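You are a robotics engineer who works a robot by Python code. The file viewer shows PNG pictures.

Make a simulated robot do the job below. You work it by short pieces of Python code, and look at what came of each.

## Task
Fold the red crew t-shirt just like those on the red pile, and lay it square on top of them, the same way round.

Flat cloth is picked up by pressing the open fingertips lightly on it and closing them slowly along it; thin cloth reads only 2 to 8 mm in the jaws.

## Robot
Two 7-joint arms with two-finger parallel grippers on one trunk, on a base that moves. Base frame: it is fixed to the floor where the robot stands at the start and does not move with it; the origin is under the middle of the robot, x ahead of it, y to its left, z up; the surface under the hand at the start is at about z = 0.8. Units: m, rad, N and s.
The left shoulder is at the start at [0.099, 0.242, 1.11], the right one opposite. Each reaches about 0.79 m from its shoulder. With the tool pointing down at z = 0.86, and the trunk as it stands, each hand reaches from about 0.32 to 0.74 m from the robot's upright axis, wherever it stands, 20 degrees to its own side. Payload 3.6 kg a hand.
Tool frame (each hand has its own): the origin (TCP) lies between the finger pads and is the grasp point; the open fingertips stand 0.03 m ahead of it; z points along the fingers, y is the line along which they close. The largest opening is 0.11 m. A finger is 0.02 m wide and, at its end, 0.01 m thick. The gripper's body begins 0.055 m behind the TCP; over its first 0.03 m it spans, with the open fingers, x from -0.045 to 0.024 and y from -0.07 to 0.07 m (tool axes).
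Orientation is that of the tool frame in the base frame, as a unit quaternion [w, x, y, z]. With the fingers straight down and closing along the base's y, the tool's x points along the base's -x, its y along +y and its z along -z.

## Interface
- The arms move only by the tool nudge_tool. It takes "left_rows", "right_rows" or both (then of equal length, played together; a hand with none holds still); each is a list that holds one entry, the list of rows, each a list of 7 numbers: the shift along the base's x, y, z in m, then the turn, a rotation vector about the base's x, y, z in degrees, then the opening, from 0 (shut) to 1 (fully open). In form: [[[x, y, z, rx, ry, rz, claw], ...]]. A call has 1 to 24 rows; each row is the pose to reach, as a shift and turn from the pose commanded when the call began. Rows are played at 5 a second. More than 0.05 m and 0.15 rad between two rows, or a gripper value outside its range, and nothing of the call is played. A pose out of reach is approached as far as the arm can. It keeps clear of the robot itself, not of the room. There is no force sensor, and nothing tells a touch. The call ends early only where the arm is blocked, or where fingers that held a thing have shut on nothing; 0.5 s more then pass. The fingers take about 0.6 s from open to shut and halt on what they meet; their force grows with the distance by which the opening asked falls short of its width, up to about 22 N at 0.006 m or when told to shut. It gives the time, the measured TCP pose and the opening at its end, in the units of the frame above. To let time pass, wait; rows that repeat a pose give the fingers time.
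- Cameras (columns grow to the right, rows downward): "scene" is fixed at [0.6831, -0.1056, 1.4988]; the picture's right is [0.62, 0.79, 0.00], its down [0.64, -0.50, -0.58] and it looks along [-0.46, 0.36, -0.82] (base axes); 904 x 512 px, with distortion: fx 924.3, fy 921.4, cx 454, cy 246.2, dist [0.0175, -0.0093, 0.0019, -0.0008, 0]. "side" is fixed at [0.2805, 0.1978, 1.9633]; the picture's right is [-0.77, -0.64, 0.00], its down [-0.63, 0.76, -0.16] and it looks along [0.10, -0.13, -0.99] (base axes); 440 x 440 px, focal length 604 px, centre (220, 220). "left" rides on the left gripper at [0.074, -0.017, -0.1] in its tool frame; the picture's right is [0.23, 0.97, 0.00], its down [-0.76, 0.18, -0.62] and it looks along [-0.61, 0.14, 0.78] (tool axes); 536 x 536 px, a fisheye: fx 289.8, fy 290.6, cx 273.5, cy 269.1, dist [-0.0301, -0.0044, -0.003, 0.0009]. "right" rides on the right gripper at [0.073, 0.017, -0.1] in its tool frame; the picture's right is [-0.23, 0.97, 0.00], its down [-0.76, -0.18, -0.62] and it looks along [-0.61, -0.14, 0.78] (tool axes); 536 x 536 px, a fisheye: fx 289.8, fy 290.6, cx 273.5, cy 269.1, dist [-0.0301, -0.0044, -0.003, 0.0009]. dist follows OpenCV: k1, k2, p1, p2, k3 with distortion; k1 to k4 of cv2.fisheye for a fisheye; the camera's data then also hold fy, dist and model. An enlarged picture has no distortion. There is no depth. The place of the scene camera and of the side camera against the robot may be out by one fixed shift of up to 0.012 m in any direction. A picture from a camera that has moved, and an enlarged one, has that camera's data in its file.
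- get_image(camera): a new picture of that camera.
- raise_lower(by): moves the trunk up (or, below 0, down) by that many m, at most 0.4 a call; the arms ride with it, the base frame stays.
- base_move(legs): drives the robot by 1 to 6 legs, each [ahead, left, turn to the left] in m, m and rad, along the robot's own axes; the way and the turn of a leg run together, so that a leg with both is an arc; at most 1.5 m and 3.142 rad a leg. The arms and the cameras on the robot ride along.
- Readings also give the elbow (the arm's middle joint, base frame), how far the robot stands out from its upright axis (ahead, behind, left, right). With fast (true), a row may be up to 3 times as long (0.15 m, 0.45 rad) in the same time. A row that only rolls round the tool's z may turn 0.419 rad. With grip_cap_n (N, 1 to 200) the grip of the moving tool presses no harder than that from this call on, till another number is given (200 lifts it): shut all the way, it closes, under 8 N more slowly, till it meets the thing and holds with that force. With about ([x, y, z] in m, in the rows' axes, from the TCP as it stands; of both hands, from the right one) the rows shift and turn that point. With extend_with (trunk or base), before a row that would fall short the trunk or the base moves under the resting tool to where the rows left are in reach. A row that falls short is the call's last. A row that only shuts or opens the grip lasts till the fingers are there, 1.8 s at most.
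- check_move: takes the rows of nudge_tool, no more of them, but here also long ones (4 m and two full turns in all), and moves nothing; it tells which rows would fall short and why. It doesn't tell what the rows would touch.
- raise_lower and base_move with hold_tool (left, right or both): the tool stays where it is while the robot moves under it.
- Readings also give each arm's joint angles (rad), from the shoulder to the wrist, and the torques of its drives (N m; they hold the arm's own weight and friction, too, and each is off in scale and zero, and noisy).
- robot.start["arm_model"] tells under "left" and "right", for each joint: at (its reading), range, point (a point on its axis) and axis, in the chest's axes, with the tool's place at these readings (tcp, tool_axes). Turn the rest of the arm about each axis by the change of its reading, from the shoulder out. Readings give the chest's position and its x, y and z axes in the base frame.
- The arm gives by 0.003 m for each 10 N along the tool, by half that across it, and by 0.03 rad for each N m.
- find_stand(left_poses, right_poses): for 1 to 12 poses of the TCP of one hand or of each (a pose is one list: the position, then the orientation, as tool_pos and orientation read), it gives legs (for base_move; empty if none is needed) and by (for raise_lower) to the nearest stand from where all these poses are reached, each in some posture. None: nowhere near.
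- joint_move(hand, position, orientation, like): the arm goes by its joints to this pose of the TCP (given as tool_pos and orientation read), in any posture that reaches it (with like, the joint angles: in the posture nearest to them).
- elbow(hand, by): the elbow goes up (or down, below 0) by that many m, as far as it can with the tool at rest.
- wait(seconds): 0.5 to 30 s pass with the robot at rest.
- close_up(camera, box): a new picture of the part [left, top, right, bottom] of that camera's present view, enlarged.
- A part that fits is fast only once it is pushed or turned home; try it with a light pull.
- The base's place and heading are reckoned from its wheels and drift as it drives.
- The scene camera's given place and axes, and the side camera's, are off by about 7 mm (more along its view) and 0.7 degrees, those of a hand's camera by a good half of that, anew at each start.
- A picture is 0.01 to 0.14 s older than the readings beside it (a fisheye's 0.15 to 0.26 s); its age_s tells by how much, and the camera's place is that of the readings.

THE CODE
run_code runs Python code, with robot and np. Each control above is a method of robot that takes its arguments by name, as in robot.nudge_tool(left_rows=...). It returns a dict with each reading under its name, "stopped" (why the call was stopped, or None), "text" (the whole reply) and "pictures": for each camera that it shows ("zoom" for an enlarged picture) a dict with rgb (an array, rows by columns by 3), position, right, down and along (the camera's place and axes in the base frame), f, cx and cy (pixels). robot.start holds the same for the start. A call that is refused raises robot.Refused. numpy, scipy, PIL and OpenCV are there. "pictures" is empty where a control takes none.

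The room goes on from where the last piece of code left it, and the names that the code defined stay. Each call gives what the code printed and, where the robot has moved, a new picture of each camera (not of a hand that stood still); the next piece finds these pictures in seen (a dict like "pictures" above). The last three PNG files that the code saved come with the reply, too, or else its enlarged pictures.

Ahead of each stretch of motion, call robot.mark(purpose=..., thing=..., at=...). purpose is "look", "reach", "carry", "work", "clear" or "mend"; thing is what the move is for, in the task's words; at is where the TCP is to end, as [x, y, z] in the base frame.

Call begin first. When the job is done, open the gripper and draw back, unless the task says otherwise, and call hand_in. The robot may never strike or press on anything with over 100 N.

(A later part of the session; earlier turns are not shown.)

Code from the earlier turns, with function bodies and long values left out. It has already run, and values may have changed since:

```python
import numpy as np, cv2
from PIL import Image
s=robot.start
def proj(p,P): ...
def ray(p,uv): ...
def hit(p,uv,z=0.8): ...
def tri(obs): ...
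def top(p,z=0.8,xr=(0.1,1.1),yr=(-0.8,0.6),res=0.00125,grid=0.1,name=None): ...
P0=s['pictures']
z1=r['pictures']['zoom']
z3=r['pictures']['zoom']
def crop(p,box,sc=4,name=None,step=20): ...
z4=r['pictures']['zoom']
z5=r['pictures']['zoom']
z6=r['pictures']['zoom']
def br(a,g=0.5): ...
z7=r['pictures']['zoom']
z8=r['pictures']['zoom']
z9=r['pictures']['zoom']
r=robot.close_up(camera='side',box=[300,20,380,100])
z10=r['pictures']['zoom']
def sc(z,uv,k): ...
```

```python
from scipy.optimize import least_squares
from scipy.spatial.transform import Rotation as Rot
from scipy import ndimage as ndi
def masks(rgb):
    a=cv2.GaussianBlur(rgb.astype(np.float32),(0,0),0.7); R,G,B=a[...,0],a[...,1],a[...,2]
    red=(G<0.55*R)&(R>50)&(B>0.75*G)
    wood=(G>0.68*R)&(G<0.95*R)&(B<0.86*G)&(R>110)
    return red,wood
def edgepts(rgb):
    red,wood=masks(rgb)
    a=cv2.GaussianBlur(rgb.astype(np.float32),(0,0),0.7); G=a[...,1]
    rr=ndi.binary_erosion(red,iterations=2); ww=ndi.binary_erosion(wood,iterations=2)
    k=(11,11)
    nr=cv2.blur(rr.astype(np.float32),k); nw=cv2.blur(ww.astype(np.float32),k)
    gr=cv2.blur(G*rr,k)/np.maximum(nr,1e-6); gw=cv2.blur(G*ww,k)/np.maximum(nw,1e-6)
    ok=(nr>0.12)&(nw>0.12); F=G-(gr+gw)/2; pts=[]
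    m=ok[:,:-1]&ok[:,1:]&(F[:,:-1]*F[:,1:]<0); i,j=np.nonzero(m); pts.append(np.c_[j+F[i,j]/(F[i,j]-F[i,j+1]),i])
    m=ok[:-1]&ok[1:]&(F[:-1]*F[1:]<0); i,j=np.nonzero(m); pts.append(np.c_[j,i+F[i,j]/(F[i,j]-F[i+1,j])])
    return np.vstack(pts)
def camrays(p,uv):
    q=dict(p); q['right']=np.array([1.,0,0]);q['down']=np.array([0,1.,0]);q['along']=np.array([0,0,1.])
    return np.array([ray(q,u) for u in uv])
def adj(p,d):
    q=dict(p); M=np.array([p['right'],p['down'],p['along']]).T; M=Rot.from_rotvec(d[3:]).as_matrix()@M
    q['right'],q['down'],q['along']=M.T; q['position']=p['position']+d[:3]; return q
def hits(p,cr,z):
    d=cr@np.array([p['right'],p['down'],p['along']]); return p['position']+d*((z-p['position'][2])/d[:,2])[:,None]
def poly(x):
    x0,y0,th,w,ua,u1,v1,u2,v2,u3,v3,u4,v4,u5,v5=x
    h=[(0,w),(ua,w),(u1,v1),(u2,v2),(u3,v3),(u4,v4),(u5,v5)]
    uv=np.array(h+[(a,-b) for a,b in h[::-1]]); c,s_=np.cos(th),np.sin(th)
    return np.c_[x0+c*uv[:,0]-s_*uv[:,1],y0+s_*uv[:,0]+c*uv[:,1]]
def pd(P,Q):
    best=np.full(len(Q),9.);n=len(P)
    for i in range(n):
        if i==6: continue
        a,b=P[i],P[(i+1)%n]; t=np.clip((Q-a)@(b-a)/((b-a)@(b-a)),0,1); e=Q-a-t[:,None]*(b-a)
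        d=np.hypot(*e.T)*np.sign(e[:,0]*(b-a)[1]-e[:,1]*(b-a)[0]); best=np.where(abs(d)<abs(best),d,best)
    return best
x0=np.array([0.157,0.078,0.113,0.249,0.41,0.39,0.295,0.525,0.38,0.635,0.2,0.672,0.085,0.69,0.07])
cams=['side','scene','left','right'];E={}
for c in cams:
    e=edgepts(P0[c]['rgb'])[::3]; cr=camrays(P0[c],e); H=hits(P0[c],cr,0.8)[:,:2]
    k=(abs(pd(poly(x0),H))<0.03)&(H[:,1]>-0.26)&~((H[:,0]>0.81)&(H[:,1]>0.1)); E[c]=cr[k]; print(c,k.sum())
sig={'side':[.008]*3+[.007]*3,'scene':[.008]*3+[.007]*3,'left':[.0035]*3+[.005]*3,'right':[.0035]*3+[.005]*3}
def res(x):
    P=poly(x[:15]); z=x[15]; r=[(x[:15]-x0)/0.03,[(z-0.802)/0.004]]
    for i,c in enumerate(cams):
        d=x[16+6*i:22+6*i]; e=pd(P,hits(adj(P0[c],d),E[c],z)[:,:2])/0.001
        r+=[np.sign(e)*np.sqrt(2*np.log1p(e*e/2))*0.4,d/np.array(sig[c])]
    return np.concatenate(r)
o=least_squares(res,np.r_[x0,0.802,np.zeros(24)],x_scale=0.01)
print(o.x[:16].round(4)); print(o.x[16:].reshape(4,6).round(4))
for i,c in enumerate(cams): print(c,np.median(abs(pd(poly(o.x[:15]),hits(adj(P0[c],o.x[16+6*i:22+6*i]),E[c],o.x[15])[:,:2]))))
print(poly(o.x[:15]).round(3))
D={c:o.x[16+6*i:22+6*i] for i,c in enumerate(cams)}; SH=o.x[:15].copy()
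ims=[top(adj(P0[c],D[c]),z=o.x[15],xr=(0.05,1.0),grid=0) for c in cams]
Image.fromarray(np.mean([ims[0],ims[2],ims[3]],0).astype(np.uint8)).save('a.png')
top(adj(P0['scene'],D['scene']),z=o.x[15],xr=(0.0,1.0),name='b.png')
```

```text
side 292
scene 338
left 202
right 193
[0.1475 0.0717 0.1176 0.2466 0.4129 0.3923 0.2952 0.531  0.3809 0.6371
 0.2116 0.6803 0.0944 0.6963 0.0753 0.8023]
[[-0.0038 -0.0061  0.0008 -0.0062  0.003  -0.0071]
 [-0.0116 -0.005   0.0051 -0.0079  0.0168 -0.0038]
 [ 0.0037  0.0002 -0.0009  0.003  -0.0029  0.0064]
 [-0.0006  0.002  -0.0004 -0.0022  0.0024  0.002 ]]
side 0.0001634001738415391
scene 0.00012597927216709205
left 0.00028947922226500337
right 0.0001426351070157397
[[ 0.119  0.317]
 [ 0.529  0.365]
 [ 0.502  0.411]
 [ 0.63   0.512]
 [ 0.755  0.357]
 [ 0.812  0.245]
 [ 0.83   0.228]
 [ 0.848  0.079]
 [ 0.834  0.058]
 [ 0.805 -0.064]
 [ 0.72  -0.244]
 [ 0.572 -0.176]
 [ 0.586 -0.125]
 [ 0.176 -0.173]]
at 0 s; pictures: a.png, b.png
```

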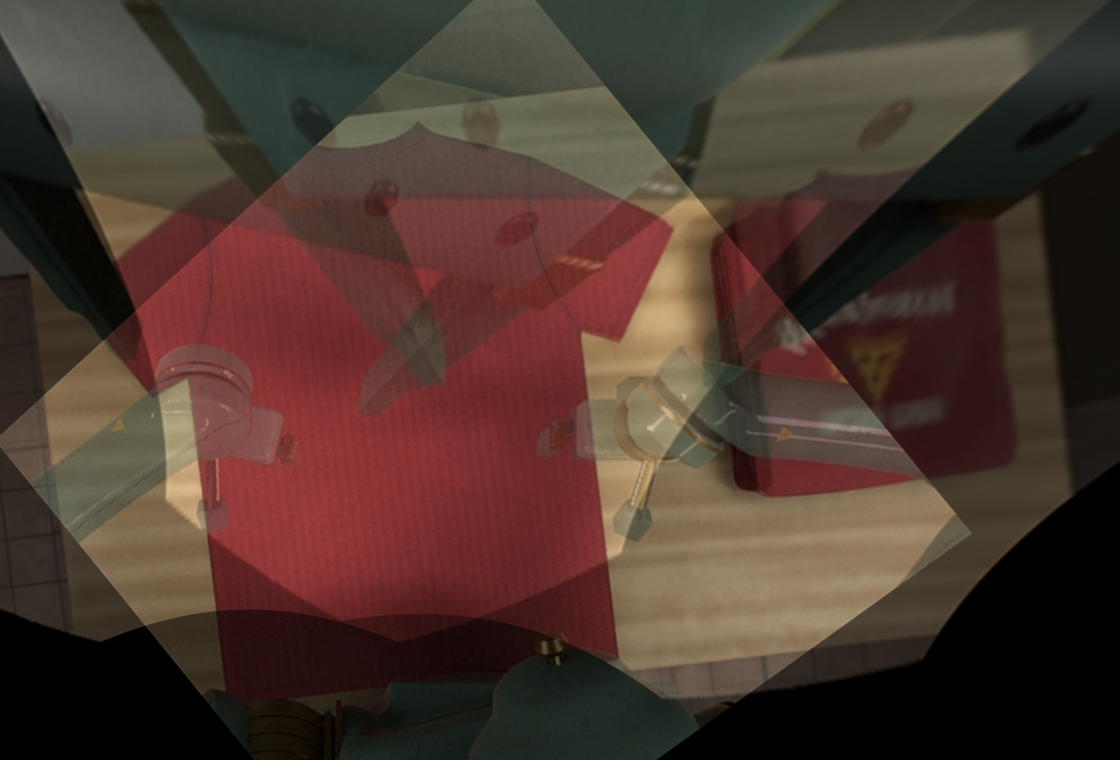

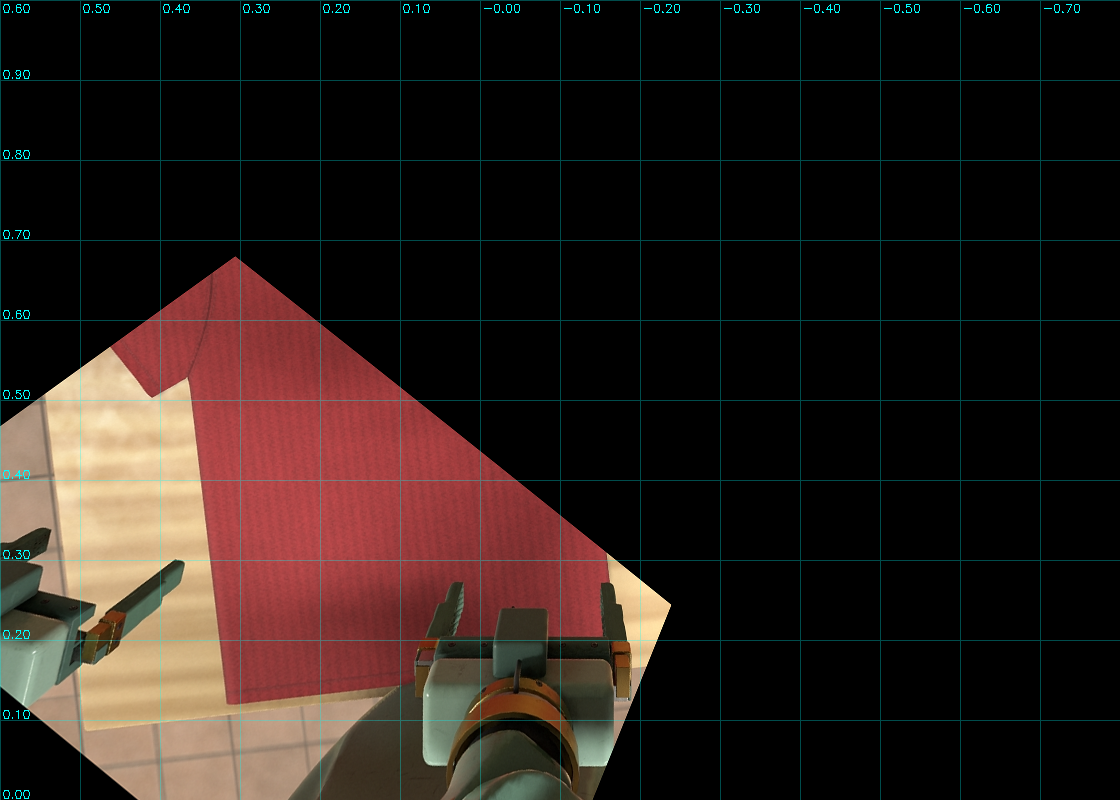

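```python
TH=SH[2]; O=np.array([SH[0],SH[1],0]); RS=Rot.from_euler('z',TH)
def W(u,v,z): return O+RS.apply([u,v,0])+np.array([0,0,z])
def UV(p): return RS.inv().apply(np.asarray(p)-O)
RD=Rot.from_matrix(np.array([[-1,0,0],[0,1,0],[0,0,-1.]]).T)
def ori(yaw=0,lu=0,lv=0):
    # hand leans toward +u by lu, toward +v by lv (deg), shirt axes
    return RS*Rot.from_euler('x',-lv,degrees=True)*Rot.from_euler('y',lu,degrees=True)*Rot.from_euler('z',yaw,degrees=True)*RD
def tip2tcp(p,R): return np.asarray(p)-0.03*R.apply([0,0,1])
def q2R(q): return Rot.from_quat([q[1],q[2],q[3],q[0]])
def R2q(R): q=R.as_quat(); return [q[3],q[0],q[1],q[2]]
ST=dict(s)
def cur(h): return np.array(ST[h+'_tool_pos']),q2R(ST[h+'_orientation'])
def virt(stand,p,R):
    b=W(stand[0],stand[1],0); hd=TH+np.radians(stand[2]); x,y,h0=ST['robot x, y, heading']
    T=Rot.from_euler('z',h0-hd); return np.array([x,y,0])+T.apply(p-b),T*R
def row(h,p,R,c,ref=None):
    p0,R0=ref or cur(h); return [float(a) for a in list(p-p0)+list((R*R0.inv()).as_rotvec(degrees=True))+[c]]
def vcheck(seq):
    kw={}
    for h in('left','right'):
        if h in seq[0][1]:
            kw[h+'_rows']=[[row(h,*virt(st,tip2tcp(W(*d[h][0]),d[h][1]),d[h][1]),0.4) for st,d in seq]]
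    return robot.check_move(**kw)
zt=0.801
A=(-0.21,-0.02,50);B=(-0.21,-0.2,50)
seq=[(A,dict(left=((0.025,0.225,zt+.06),ori()),right=((0.515,0.35,zt+.06),ori(lu=-15)))),
(A,dict(left=((0.025,0.225,zt),ori()),right=((0.515,0.35,zt),ori(lu=-15)))),
(A,dict(left=((0.025,0.21,zt+.04),ori(lv=-10)),right=((0.515,0.22,zt+.15),ori(lu=-15,lv=-15)))),
(B,dict(left=((0.025,0.04,zt+.02),ori(lv=-40)),right=((0.515,-0.08,zt+.02),ori(lu=-10,lv=-40))))]
r=vcheck(seq); print(r['text'])
```

```text
left hand would fall short: row 4 (row 4: the arm would meet the robot's body; short by 0.027 m and 0.524 rad; the last pose is in reach with the trunk moved by 0.05 m; with extend_with the robot looks for a place from which the rows are in reach)
right hand would fall short: row 1, 2 (row 1: the arm is stretched; short by 0.013 m and 0.017 rad; another posture of the arm reaches the last pose; with extend_with the robot looks for a place from which the rows are in reach)
at 0 s; pictures: scene, side
```

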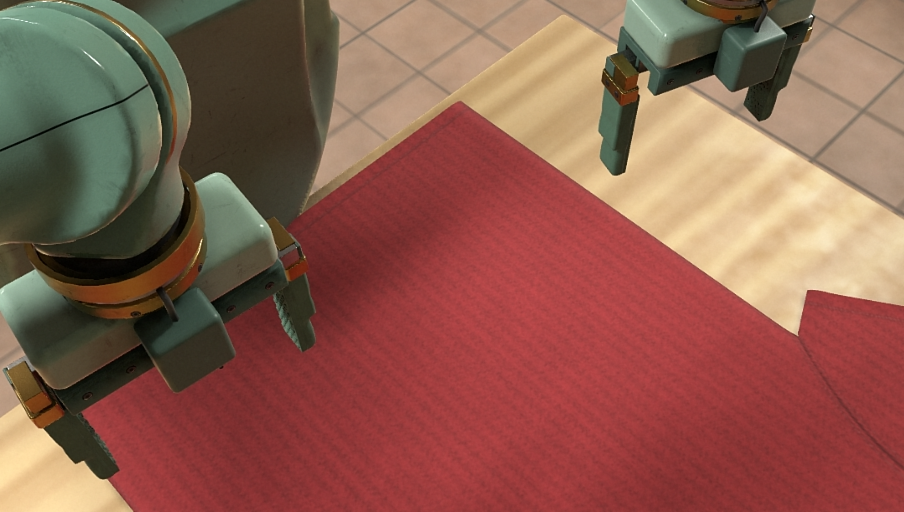

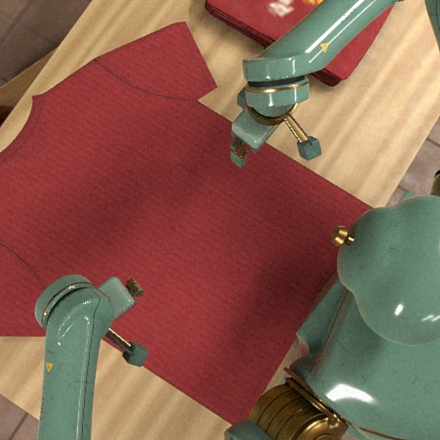

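```python
r=robot.close_up(camera='side',box=[220,150,440,440]); Image.fromarray(br(r['pictures']['zoom']['rgb'],0.7)).resize((880,880),Image.BICUBIC).save('a.png')
Image.fromarray(br(np.hstack([P0['right']['rgb'],P0['left']['rgb']]),0.6)).resize((1608,804),Image.BICUBIC).save('b.png')
def leftfold(A,B,lu=-20,luN=0,lean=35):
    return [(A,dict(left=((0.025,0.225,zt+.04),ori(lu=luN)),right=((0.515,0.35,zt+.04),ori(lu=lu)))),
(A,dict(left=((0.025,0.225,zt),ori(lu=luN)),right=((0.515,0.35,zt),ori(lu=lu)))),
(A,dict(left=((0.025,0.21,zt+.04),ori(lv=-10,lu=luN)),right=((0.515,0.22,zt+.15),ori(lu=lu,lv=-15)))),
(B,dict(left=((0.025,0.04,zt+.02),ori(lv=-lean,lu=luN)),right=((0.515,-0.08,zt+.02),ori(lu=lu/2,lv=-lean))))]
for A,B in [((-0.21,0.0,50),(-0.21,-0.25,50)),((-0.21,0.0,60),(-0.21,-0.25,60)),((-0.21,0.02,55),(-0.21,-0.28,55)),((-0.23,0.02,55),(-0.23,-0.25,55)),((-0.23,0.05,45),(-0.23,-0.22,45))]:
    for luN in (0,15):
        print(A,B,luN,vcheck(leftfold(A,B,luN=luN))['text'])
```

```text
(-0.21, 0.0, 50) (-0.21, -0.25, 50) 0 left hand would fall short: row 3, 4 (row 3: the arm would meet the robot's body; short by 0.02 m and 0.07 rad; another posture of the arm reaches the last pose; with extend_with the robot looks for a place from which the rows are in reach)
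(-0.21, 0.0, 50) (-0.21, -0.25, 50) 15 every row is in reach
(-0.21, 0.0, 60) (-0.21, -0.25, 60) 0 left hand would fall short: row 3, 4 (row 3: the arm would meet the robot's body; short by 0.018 m and 0.07 rad; another posture of the arm reaches the last pose; with extend_with the robot looks for a place from which the rows are in reach)
(-0.21, 0.0, 60) (-0.21, -0.25, 60) 15 every row is in reach
(-0.21, 0.02, 55) (-0.21, -0.28, 55) 0 left hand would fall short: row 3, 4 (row 3: the arm would meet the robot's body; short by 0.037 m and 0.14 rad; another posture of the arm reaches the last pose; with extend_with the robot looks for a place from which the rows are in reach)
(-0.21, 0.02, 55) (-0.21, -0.28, 55) 15 every row is in reach
(-0.23, 0.02, 55) (-0.23, -0.25, 55) 0 left hand would fall short: row 3, 4 (row 3: the arm would meet the robot's body; short by 0.018 m and 0.07 rad; another posture of the arm reaches the last pose; with extend_with the robot looks for a place from which the rows are in reach)
(-0.23, 0.02, 55) (-0.23, -0.25, 55) 15 every row is in reach
(-0.23, 0.05, 45) (-0.23, -0.22, 45) 0 left hand would fall short: row 1, 2, 3, 4 (row 1: the arm would meet the robot's body; short by 0.042 m and 0.052 rad; another posture of the arm reaches the last pose; with extend_with the robot looks for a place from which the rows are in reach)
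(-0.23, 0.05, 45) (-0.23, -0.22, 45) 15 every row is in reach
at 0 s; pictures: scene, side, a.png, b.png
```

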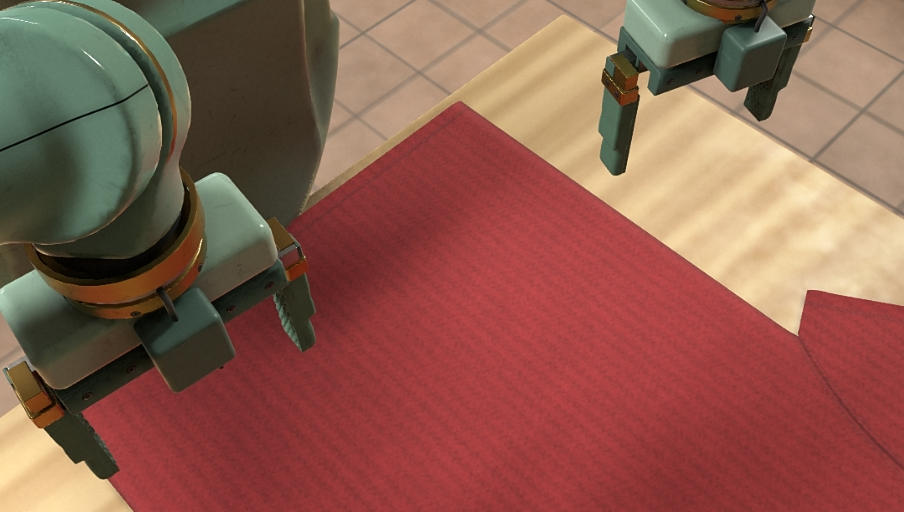

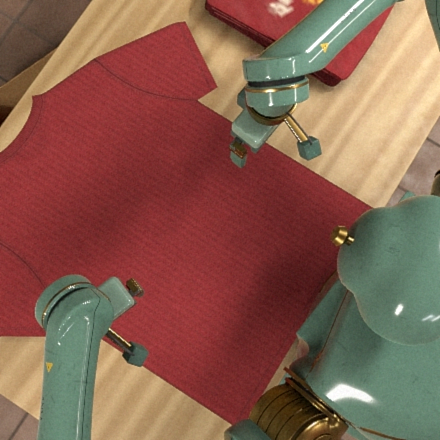

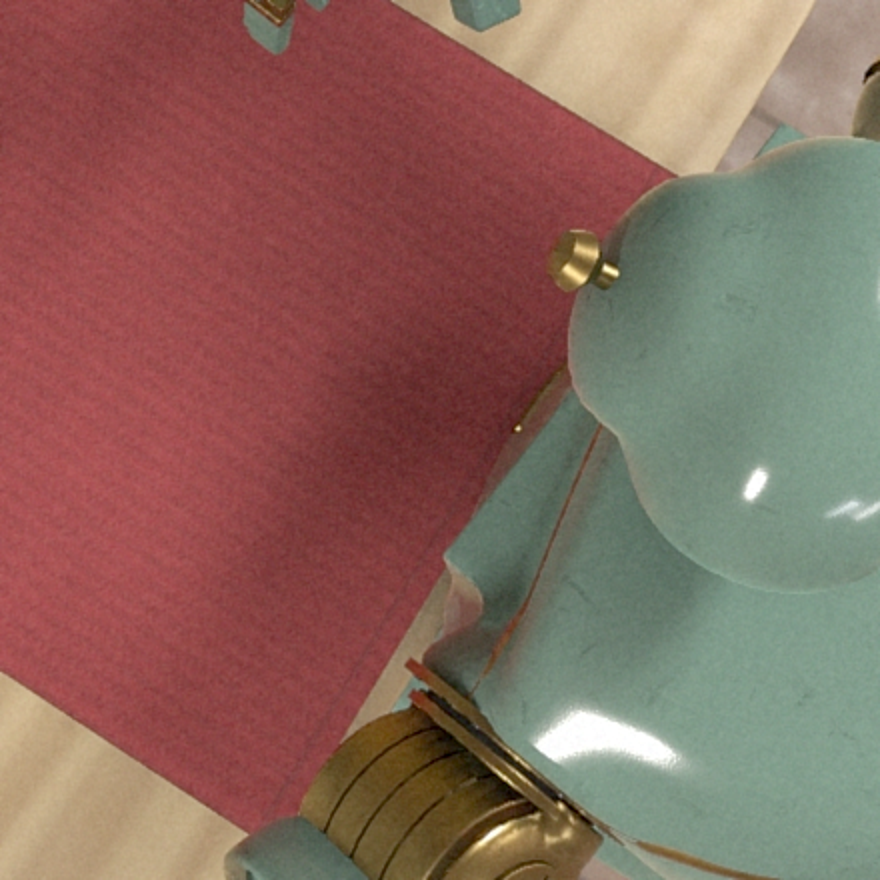

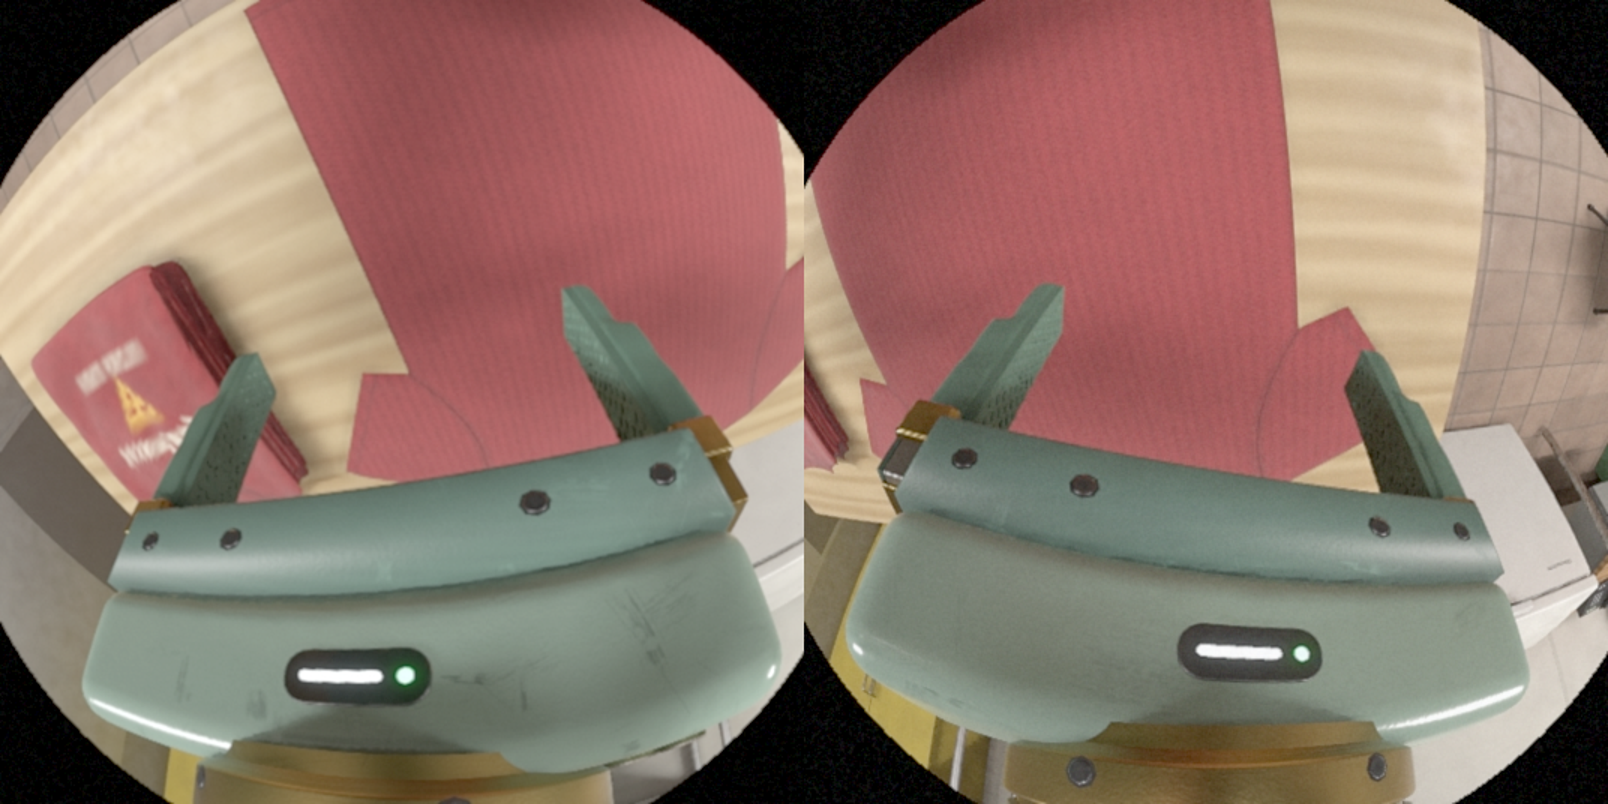

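```python
zz=r['pictures']['zoom']
for uv in [(785/2,126/2),(412/2,685/2)]:
    print([hit(adj(zz,D['side']),uv,z).round(3) for z in (0.2,0.3,0.7)])
import time
t=time.time()
def ok(txt,h): return (h+' hand would') not in txt
for psi in (30,40,50,60,70):
  for ur in (-0.2,-0.24):
    out=[]
    for vr in (-0.12,-0.08,-0.04,0.0,0.04):
        A=(ur,vr,psi); tx=vcheck(leftfold(A,A,lu=-15,luN=0)[:2])['text']; 
        out.append(('N' if ok(tx,'left') else '-')+('F' if ok(tx,'right') else '-'))
    print(psi,ur,out)
print(time.time()-t)
```

```text
[array([ 0.073, -0.469,  0.2  ]), array([ 0.084, -0.432,  0.3  ]), array([ 0.13 , -0.282,  0.7  ])]
[array([0.028, 0.184, 0.2  ]), array([0.042, 0.185, 0.3  ]), array([0.098, 0.186, 0.7  ])]
30 -0.2 ['N-', 'N-', 'N-', 'N-', '--']
30 -0.24 ['N-', 'N-', 'N-', 'N-', 'N-']
40 -0.2 ['N-', 'N-', 'N-', 'N-', '--']
40 -0.24 ['N-', 'N-', 'N-', 'N-', 'N-']
50 -0.2 ['N-', 'N-', 'N-', 'NF', '-F']
50 -0.24 ['N-', 'N-', 'N-', 'N-', 'NF']
60 -0.2 ['N-', 'N-', 'NF', 'NF', '-F']
60 -0.24 ['N-', 'N-', 'N-', 'NF', 'NF']
70 -0.2 ['N-', 'NF', 'NF', 'NF', '-F']
70 -0.24 ['N-', 'N-', 'NF', 'NF', '-F']
10.63762092590332
at 0 s; pictures: scene, side
```

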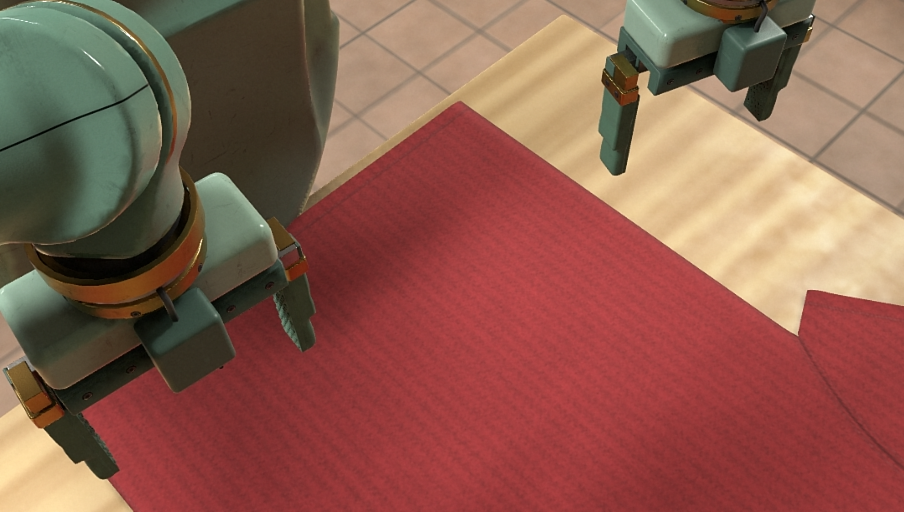

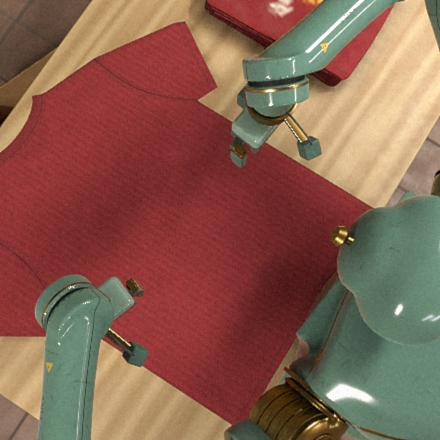

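```python
r=robot.close_up(camera='scene',box=[150,0,420,270]); Image.fromarray(br(r['pictures']['zoom']['rgb'],0.6)).save('a.png')
A=(-0.22,-0.015,62)
for vb in (-0.18,-0.22,-0.26):
  for luN in (0,8):
    print(vb,luN,vcheck(leftfold(A,(-0.22,vb,62),lu=-15,luN=luN))['text'])
def pose(p,R): return [float(a) for a in list(tip2tcp(W(*p),R))+R2q(R)]
r=robot.find_stand(left_poses=[pose((0.025,0.225,zt),ori())],right_poses=[pose((0.515,0.35,zt),ori(lu=-15))]);print(r['text'])
r=robot.find_stand(left_poses=[pose((0.025,0.225,zt),ori()),pose((0.025,0.04,zt+.02),ori(lv=-30))],right_poses=[pose((0.515,0.35,zt),ori(lu=-15)),pose((0.515,-0.08,zt+.02),ori(lu=-15,lv=-30))]);print(r['text'])
r=robot.find_stand(right_poses=[pose((0.025,0.225,zt),ori()),pose((0.025,0.04,zt+.02),ori(lv=-20))],left_poses=[pose((0.515,0.35,zt),ori(lu=-15)),pose((0.515,-0.08,zt+.02),ori(lu=-15,lv=-20))]);print(r['text'])
```

```text
-0.18 0 left hand would fall short: row 4 (row 4: the arm would meet the robot's body; short by 0.027 m and 0.384 rad; the last pose is in reach with the trunk moved by 0.1 m; with extend_with the robot looks for a place from which the rows are in reach)
-0.18 8 left hand would fall short: row 4 (row 4: joint 2, 6 at its end (1 is at the shoulder); short by 0.017 m and 0.244 rad; no clear posture reaches the last pose from here; it does with the base -0.071 m ahead and -0.071 to the left; it does with the tool turned by [-0.14, 0.227, 0.035] rad about the base axes; with extend_with the robot looks for a place from which the rows are in reach)
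-0.22 0 every row is in reach
-0.22 8 left hand would fall short: row 4 (row 4: joint 2, 6 at its end (1 is at the shoulder); short by 0.007 m and 0.105 rad; the last pose is in reach with the trunk moved by 0.05 m; with extend_with the robot looks for a place from which the rows are in reach)
-0.26 0 every row is in reach
-0.26 8 every row is in reach
legs: [[0.0, 0.0, 1.571]]
by: 0.0
legs: None
by: None
legs: None
by: None
at 0 s; pictures: scene, side, a.png
```

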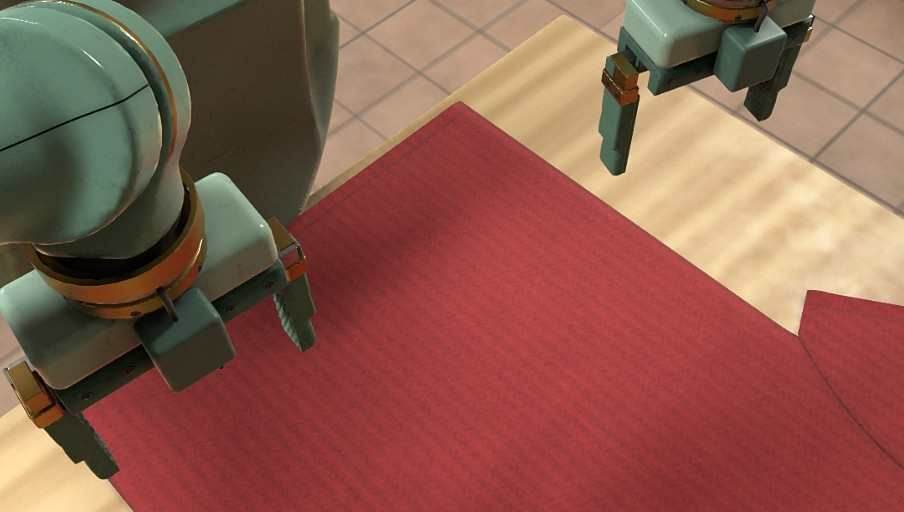

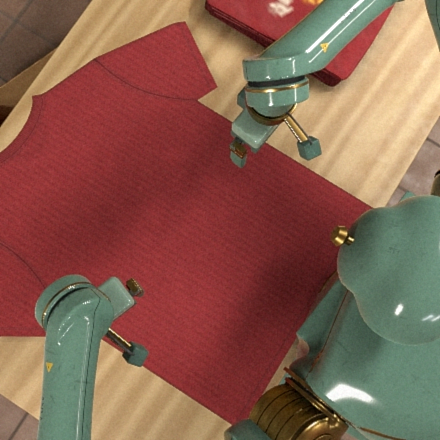

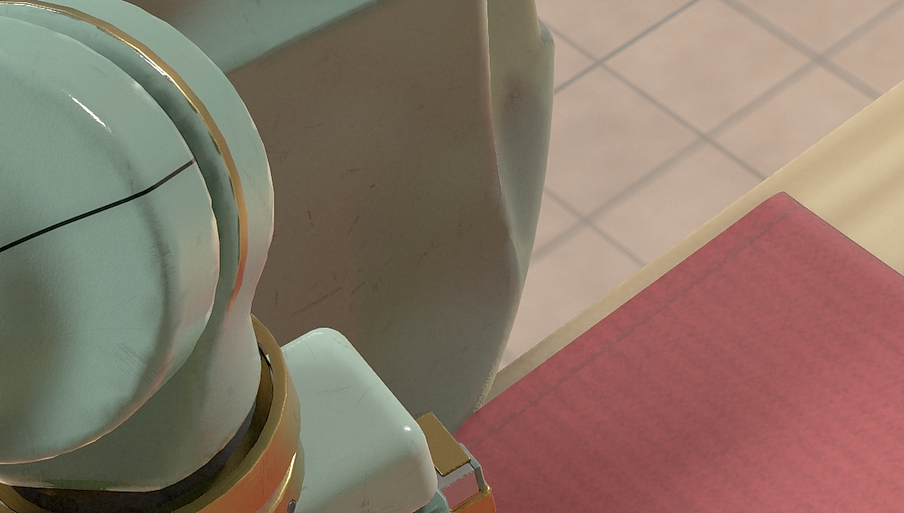

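```python
def lf2(A,lu=-25,luN=0,lean=30,ride=0.145):
    B=(A[0],A[1]-ride,A[2])
    return [(A,dict(left=((0.02,0.222,zt+.04),ori(lu=luN)),right=((0.515,0.345,zt+.04),ori(lu=lu)))),
(A,dict(left=((0.02,0.222,zt),ori(lu=luN)),right=((0.515,0.345,zt),ori(lu=lu)))),
(A,dict(left=((0.02,0.215,zt+.03),ori(lv=-10,lu=luN)),right=((0.515,0.24,zt+.13),ori(lu=lu,lv=-15)))),
(B,dict(left=((0.02,0.067,zt+.02),ori(lv=-lean,lu=luN)),right=((0.515,-0.055,zt+.02),ori(lu=lu/2,lv=-35))))]
for psi in (55,63,72):
  for ur in (-0.225,):
    for vr in (-0.1,-0.07,-0.04):
        out=[]
        for lu,lean in((-20,35),(-28,25)):
            tx=vcheck(lf2((ur,vr,psi),lu=lu,lean=lean))['text']; out.append(('N' if ok(tx,'left') else '-')+('F' if ok(tx,'right') else '-'))
        print(psi,ur,vr,out)
```

```text
55 -0.225 -0.1 ['N-', 'N-']
55 -0.225 -0.07 ['N-', 'N-']
55 -0.225 -0.04 ['N-', 'NF']
63 -0.225 -0.1 ['N-', 'N-']
63 -0.225 -0.07 ['NF', 'NF']
63 -0.225 -0.04 ['NF', 'NF']
72 -0.225 -0.1 ['NF', 'NF']
72 -0.225 -0.07 ['-F', 'NF']
72 -0.225 -0.04 ['-F', '-F']
at 0 s; pictures: scene, side
```

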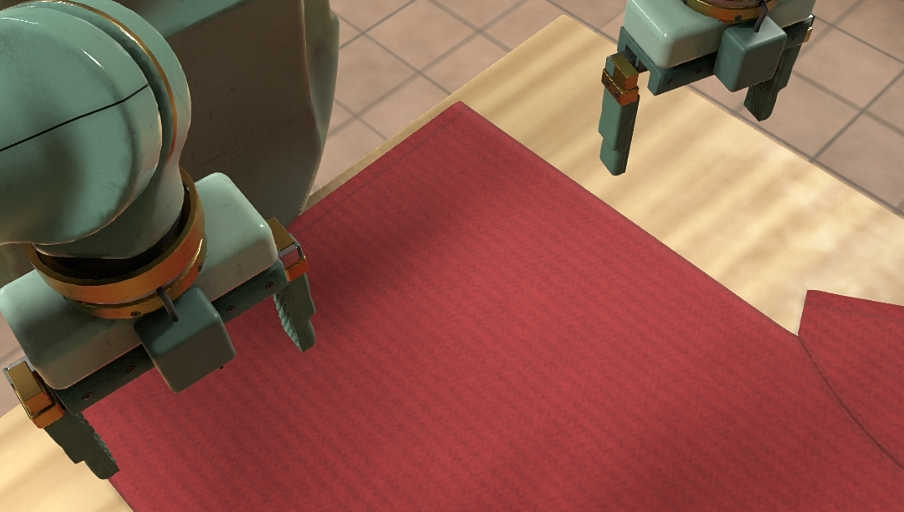

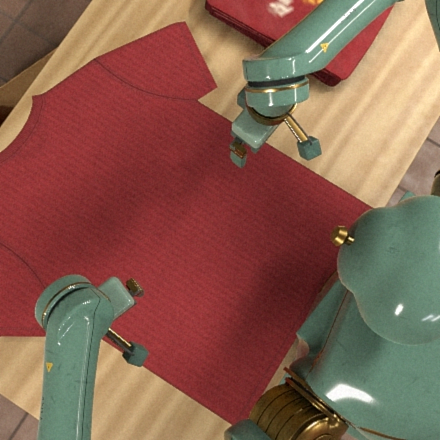

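```python
def upd(r):
    global ST
    ST.update({k:v for k,v in r.items() if k not in('pictures','text')})
    if r['stopped']: print('STOPPED',r['stopped'])
    return r
def stand():
    x,y,h=ST['robot x, y, heading']; u=UV([x,y,0]); return u[0],u[1],np.degrees(h-TH)
def leg_to(u,v):
    x,y,h=ST['robot x, y, heading']; d=Rot.from_euler('z',-h).apply(W(u,v,0)-np.array([x,y,0])); return [float(d[0]),float(d[1]),0.0]
def tipuv(h):
    p,R=cur(h); return UV(p+0.03*R.apply([0,0,1]))
def show():
    print('stand',np.round(stand(),3),'t',ST['time'],'chest',ST['chest position'])
    for h in('left','right'): print(h,'tip',tipuv(h).round(4),'open',ST[h+'_opening'],'q',ST[h+'_joint angles'],'tau',ST[h+'_joint torques'])
A=(-0.225,-0.055,63)
robot.mark(purpose='reach',thing='left hem corner and left sleeve of the red t-shirt',at=[float(a) for a in W(0.02,0.222,0.83)])
legs=[leg_to(A[0],A[1]),[0,0,float(np.radians(A[2]-stand()[2]))]]; print(legs)
r=upd(robot.base_move(legs=legs)); print(r['text']); show()
```

```text
[[-0.06800895969411572, -0.005791954872053341, 0.0], [0, 0, 1.2191341424446256]]
time: 4.0
left_tool_pos: [-0.1991, 0.4813, 1.0489]
left_orientation: [0.004, -0.473, 0.881, -0.004]
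left_opening: 0.11
left_joint angles: [2.566, 1.117, -2.023, 2.131, 2.628, -1.972, 1.361]
left_joint torques: [9.28, -5.04, 6.18, -3.21, 0.09, 0.06, -0.06]
left_elbow: [-0.4702, 0.379, 1.2132]
right_tool_pos: [0.1481, 0.3477, 1.0849]
right_orientation: [0.001, -0.569, 0.822, -0.001]
right_opening: 0.11
right_joint angles: [2.321, 0.492, -1.609, 1.957, -1.695, 1.946, -2.306]
right_joint torques: [11.13, 0.93, 5.21, -2.95, -0.04, -0.03, 0.05]
right_elbow: [0.3941, 0.196, 1.255]
trunk travel left (down, up): [-0.227, 0.536]
robot x, y, heading: [-0.0645, -0.0066, 1.219]
stands out: [0.47, 0.3, 0.58, 0.42]
chest position: [-0.0404, 0.0693, 1.1142]
chest axes: [[0.3358, 0.9157, -0.2206], [-0.9389, 0.3442, -0.0001], [0.0759, 0.2072, 0.9754]]
stand [-2.2000e-01 -5.3000e-02  6.3107e+01] t 4.0 chest [-0.0404, 0.0693, 1.1142]
left tip [-0.2958  0.4473  1.0189] open 0.11 q [2.566, 1.117, -2.023, 2.131, 2.628, -1.972, 1.361] tau [9.28, -5.04, 6.18, -3.21, 0.09, 0.06, -0.06]
right tip [0.0331 0.274  1.0549] open 0.11 q [2.321, 0.492, -1.609, 1.957, -1.695, 1.946, -2.306] tau [11.13, 0.93, 5.21, -2.95, -0.04, -0.03, 0.05]
at 4 s; pictures: scene, right, left, side
```

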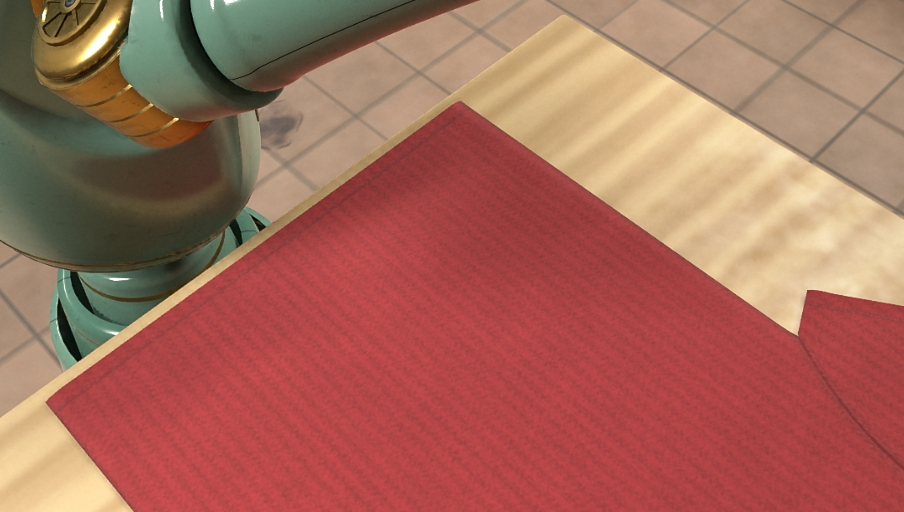

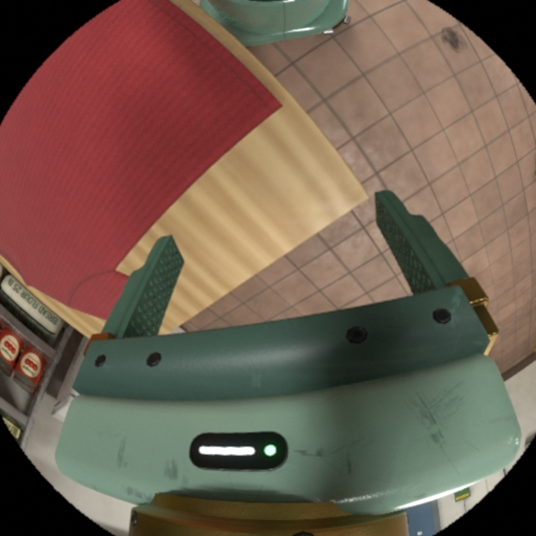

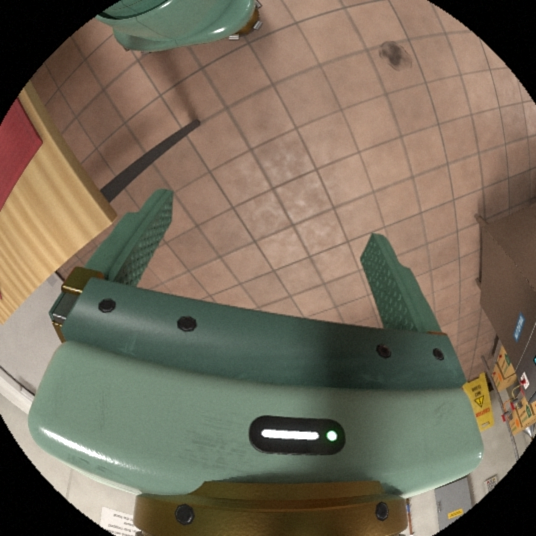

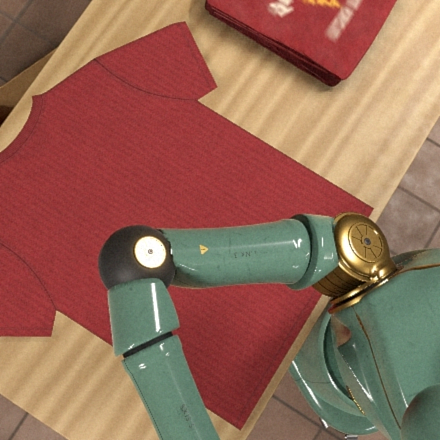

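```python
def Mx(p): return np.array([p['right'],p['down'],p['along']]).T
DL={c:np.r_[Mx(P0[c]).T@D[c][:3],Mx(P0[c]).T@D[c][3:]] for c in('left','right')}
def cal(p,c):
    if c in DL: return adj(p,np.r_[Mx(p)@DL[c][:3],Mx(p)@DL[c][3:]])
    return adj(p,D[c])
def inuv(p):
    q=dict(p); q['position']=UV(p['position'])
    for k in('right','down','along'): q[k]=RS.inv().apply(p[k])
    return q
def C(c,pics=None): return inuv(cal((pics or seen)[c],c))
def view(c,name,z=0.802,ur=(-0.1,0.8),vr=(-0.8,0.5),res=0.00125,grid=0.1,pics=None):
    return top(C(c,pics),z=z,xr=ur,yr=vr,res=res,grid=grid,name=name)
L=C('left');print('leg foot',hit(L,(198,123),0))
for uv in [(124,50),(215,42),(245,36),(262,18)]: 
    for z in(0.1,0.25):
        P=hit(L,uv,z); print(uv,z,P.round(3),Rot.from_euler('z',-stand()[2],degrees=True).apply(P-np.r_[stand()[:2],0]).round(3))
print('hem corner L', hit(C('right'),(282,105),0.802), hit(L,(42,141),0.802),hit(C('scene'),(461,100),0.802),hit(C('scene'),(45,402),0.802))
print('table corner', hit(C('right'),(369,198),0.8), hit(L,(118,214),0.8),hit(C('scene'),(561,14),0.8))
view('right','a.png'); view('side','b.png')
Image.fromarray(br(robot.close_up(camera='left',box=[60,0,290,230])['pictures']['zoom']['rgb'],0.7)).save('c.png')
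```

```text
leg foot [0.02472916 0.40636806 0.        ]
(124, 50) 0.1 [ 0.082 -0.033  0.1  ] [ 0.154 -0.26   0.1  ]
(124, 50) 0.25 [0.023 0.027 0.25 ] [ 0.181 -0.181  0.25 ]
(215, 42) 0.1 [-0.212  0.164  0.1  ] [0.197 0.091 0.1  ]
(215, 42) 0.25 [-0.229  0.195  0.25 ] [0.217 0.12  0.25 ]
(245, 36) 0.1 [-0.31   0.197  0.1  ] [0.182 0.194 0.1  ]
(245, 36) 0.25 [-0.313  0.224  0.25 ] [0.204 0.208 0.25 ]
(262, 18) 0.1 [-0.393  0.16   0.1  ] [0.111 0.251 0.1  ]
(262, 18) 0.25 [-0.384  0.192  0.25 ] [0.144 0.257 0.25 ]
hem corner L [-0.00150901  0.25219517  0.802     ] [-7.96974431e-04  2.51901796e-01  8.02000000e-01] [0.00250231 0.24793194 0.802     ] [ 0.00128062 -0.24596352  0.802     ]
table corner [-0.01726754  0.43738124  0.8       ] [-0.04115181  0.4330297   0.8       ] [-0.01349845  0.4267061   0.8       ]
at 4 s; pictures: a.png, b.png, c.png
```

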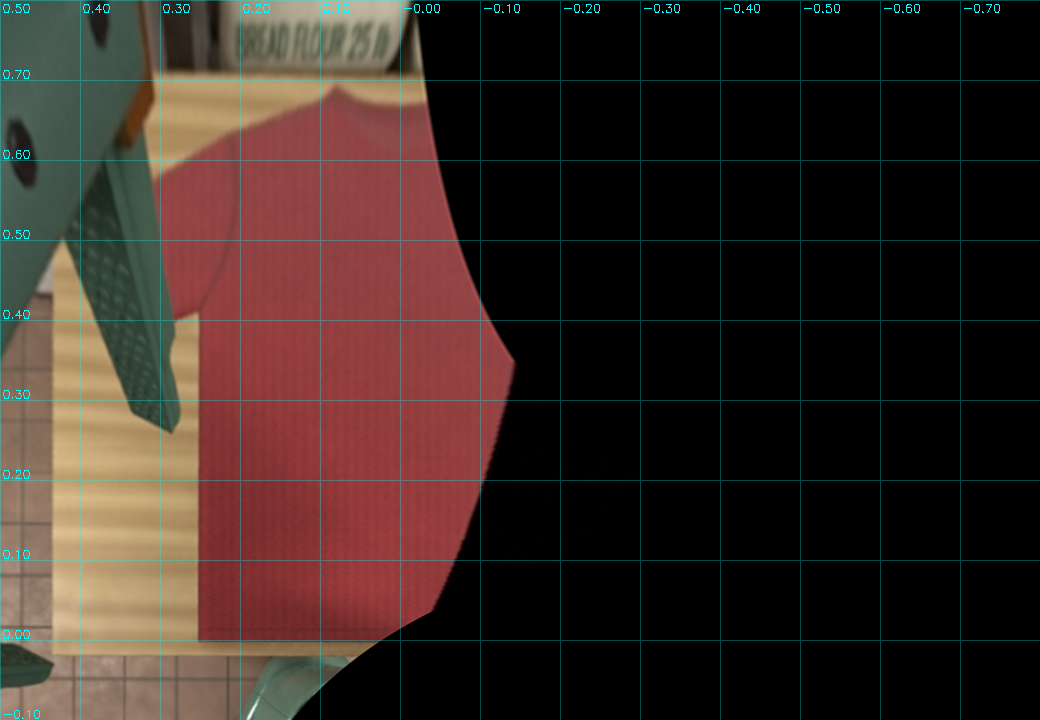

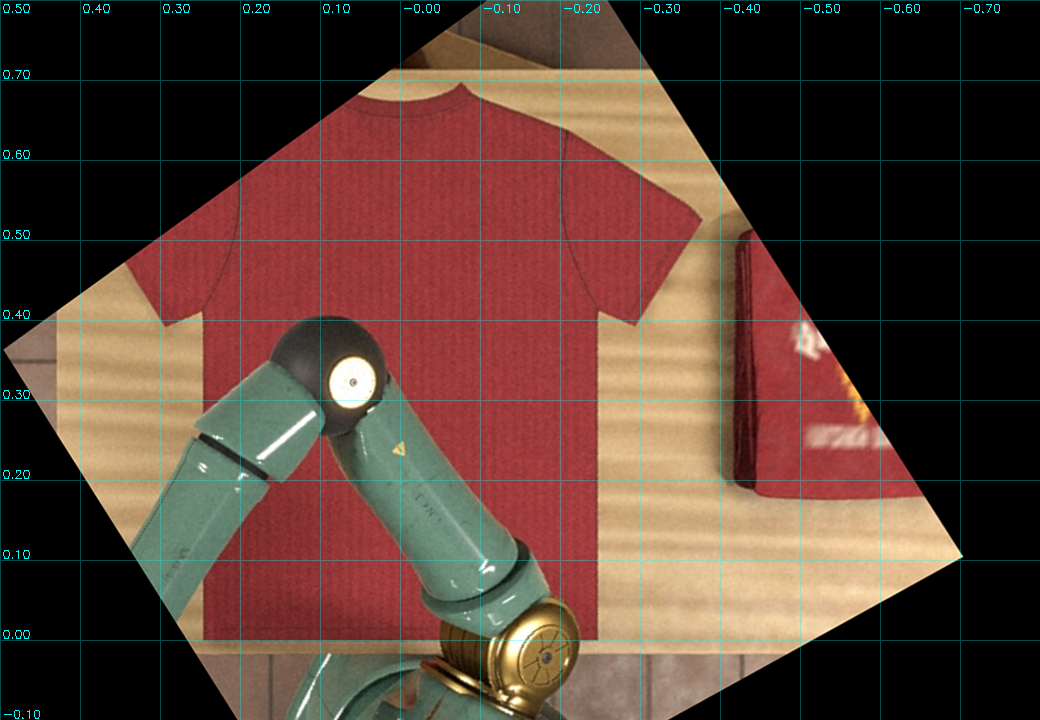

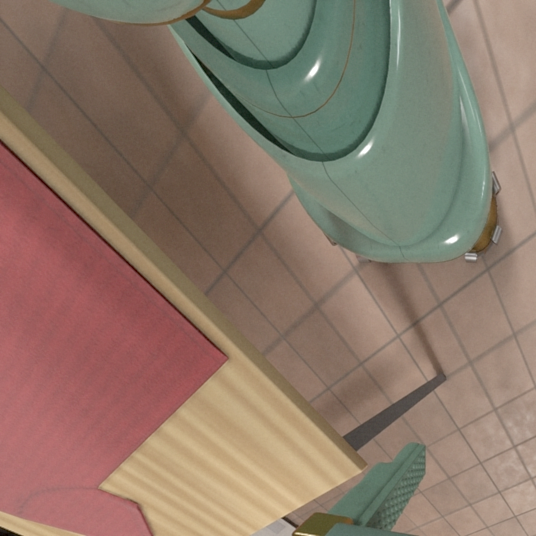

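```python
from scipy.interpolate import CubicSpline, PchipInterpolator
from scipy.spatial.transform import Slerp, RotationSpline
OFF=np.array([-0.001,0.005,0.0])   # fixed-camera frame -> odometry frame
CMD={}; GRIP={'left':1.0,'right':1.0}
def sync():
    for h in('left','right'): CMD[h]=cur(h)
sync()
def path(h,wps,n,ease=True):
    # wps: list of (t in 0..1, (u,v,z) of the fingertips, R, opening in m)
    p0,R0=CMD[h]; ts=[0]+[w[0] for w in wps]
    P=[p0+0.03*R0.apply([0,0,1])]+[W(*(np.array(w[1])+OFF)) for w in wps]
    Rs=Rot.concatenate([R0]+[w[2] for w in wps]); G=[GRIP[h]]+[w[3]/0.11 for w in wps]
    fp=PchipInterpolator(ts,np.array(P)); fr=Slerp(ts,Rs); out=[]
    for i in range(1,n+1):
        t=i/n
        if ease: t=0.45*t+0.55*(0.5-0.5*np.cos(np.pi*t))
        t=min(t,1.0); R=fr(t); out.append((tip2tcp(fp(t),R),R,float(np.clip(np.interp(t,ts,G),0,1))))
    return out
def okstep(h,pa):
    q=[CMD[h]+(0,)]+pa
    return all(np.linalg.norm(a[0]-b[0])<0.048 and (a[1]*b[1].inv()).magnitude()<0.145 for a,b in zip(q,q[1:]))
def plan(n=2,ease=True,**w):
    while True:
        pas={h:path(h,w[h],n,ease) for h in w}
        if all(okstep(h,pas[h]) for h in w): return pas
        n+=1
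def rows(pas,a=0,b=24): return {h+'_rows':[[row(h,p,R,c,CMD[h]) for p,R,c in pas[h][a:b]]] for h in pas}
def play(pas,**kw):
    n=len(next(iter(pas.values()))); k=int(np.ceil(n/24)); m=int(np.ceil(n/k))
    for a in range(0,n,m):
        r=upd(robot.nudge_tool(**rows(pas,a,a+m),**kw))
        for h in pas:
            e=pas[h][a:a+m][-1]; CMD[h]=e[:2]; GRIP[h]=e[2]
            err=np.linalg.norm(cur(h)[0]-e[0])
            if err>0.004: print(h,'off by',(cur(h)[0]-e[0]).round(4))
        if r['stopped'] or 'short' in r['text']: print(r['text']); sync(); return r
    return r
def chk(pas):
    n=len(next(iter(pas.values()))); idx=np.unique(np.linspace(0,n-1,min(n,24)).round().astype(int))
    t=robot.check_move(**rows({h:[pas[h][i] for i in idx] for h in pas}))['text']; print(n,'rows:',t); return 'every row' in t
pa=plan(left=[(0.7,(-0.01,0.24,0.89),ori(yaw=10),0.05),(1,(0.018,0.216,0.83),ori(),0.04)],
        right=[(0.7,(0.47,0.34,0.90),ori(lu=-18,yaw=8),0.05),(1,(0.527,0.341,0.833),ori(lu=-20),0.04)])
if chk(pa):
    r=play(pa); show()
```

```text
19 rows: every row is in reach
stand [-2.2000e-01 -5.3000e-02  6.2992e+01] t 9.0 chest [-0.04, 0.0694, 1.1142]
left tip [0.0172 0.2206 0.8305] open 0.0417 q [1.934, -0.119, -1.873, 1.787, 2.066, -1.466, 1.194] tau [12.39, 2.11, 7.0, -1.44, 0.09, 0.09, -0.11]
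right tip [0.5254 0.3458 0.8332] open 0.039 q [1.765, 0.572, -1.904, 0.583, -2.03, 1.435, -2.372] tau [17.45, 1.17, 2.11, -2.22, -0.4, -0.15, 0.09]
at 9 s; pictures: scene, right, left, side
```

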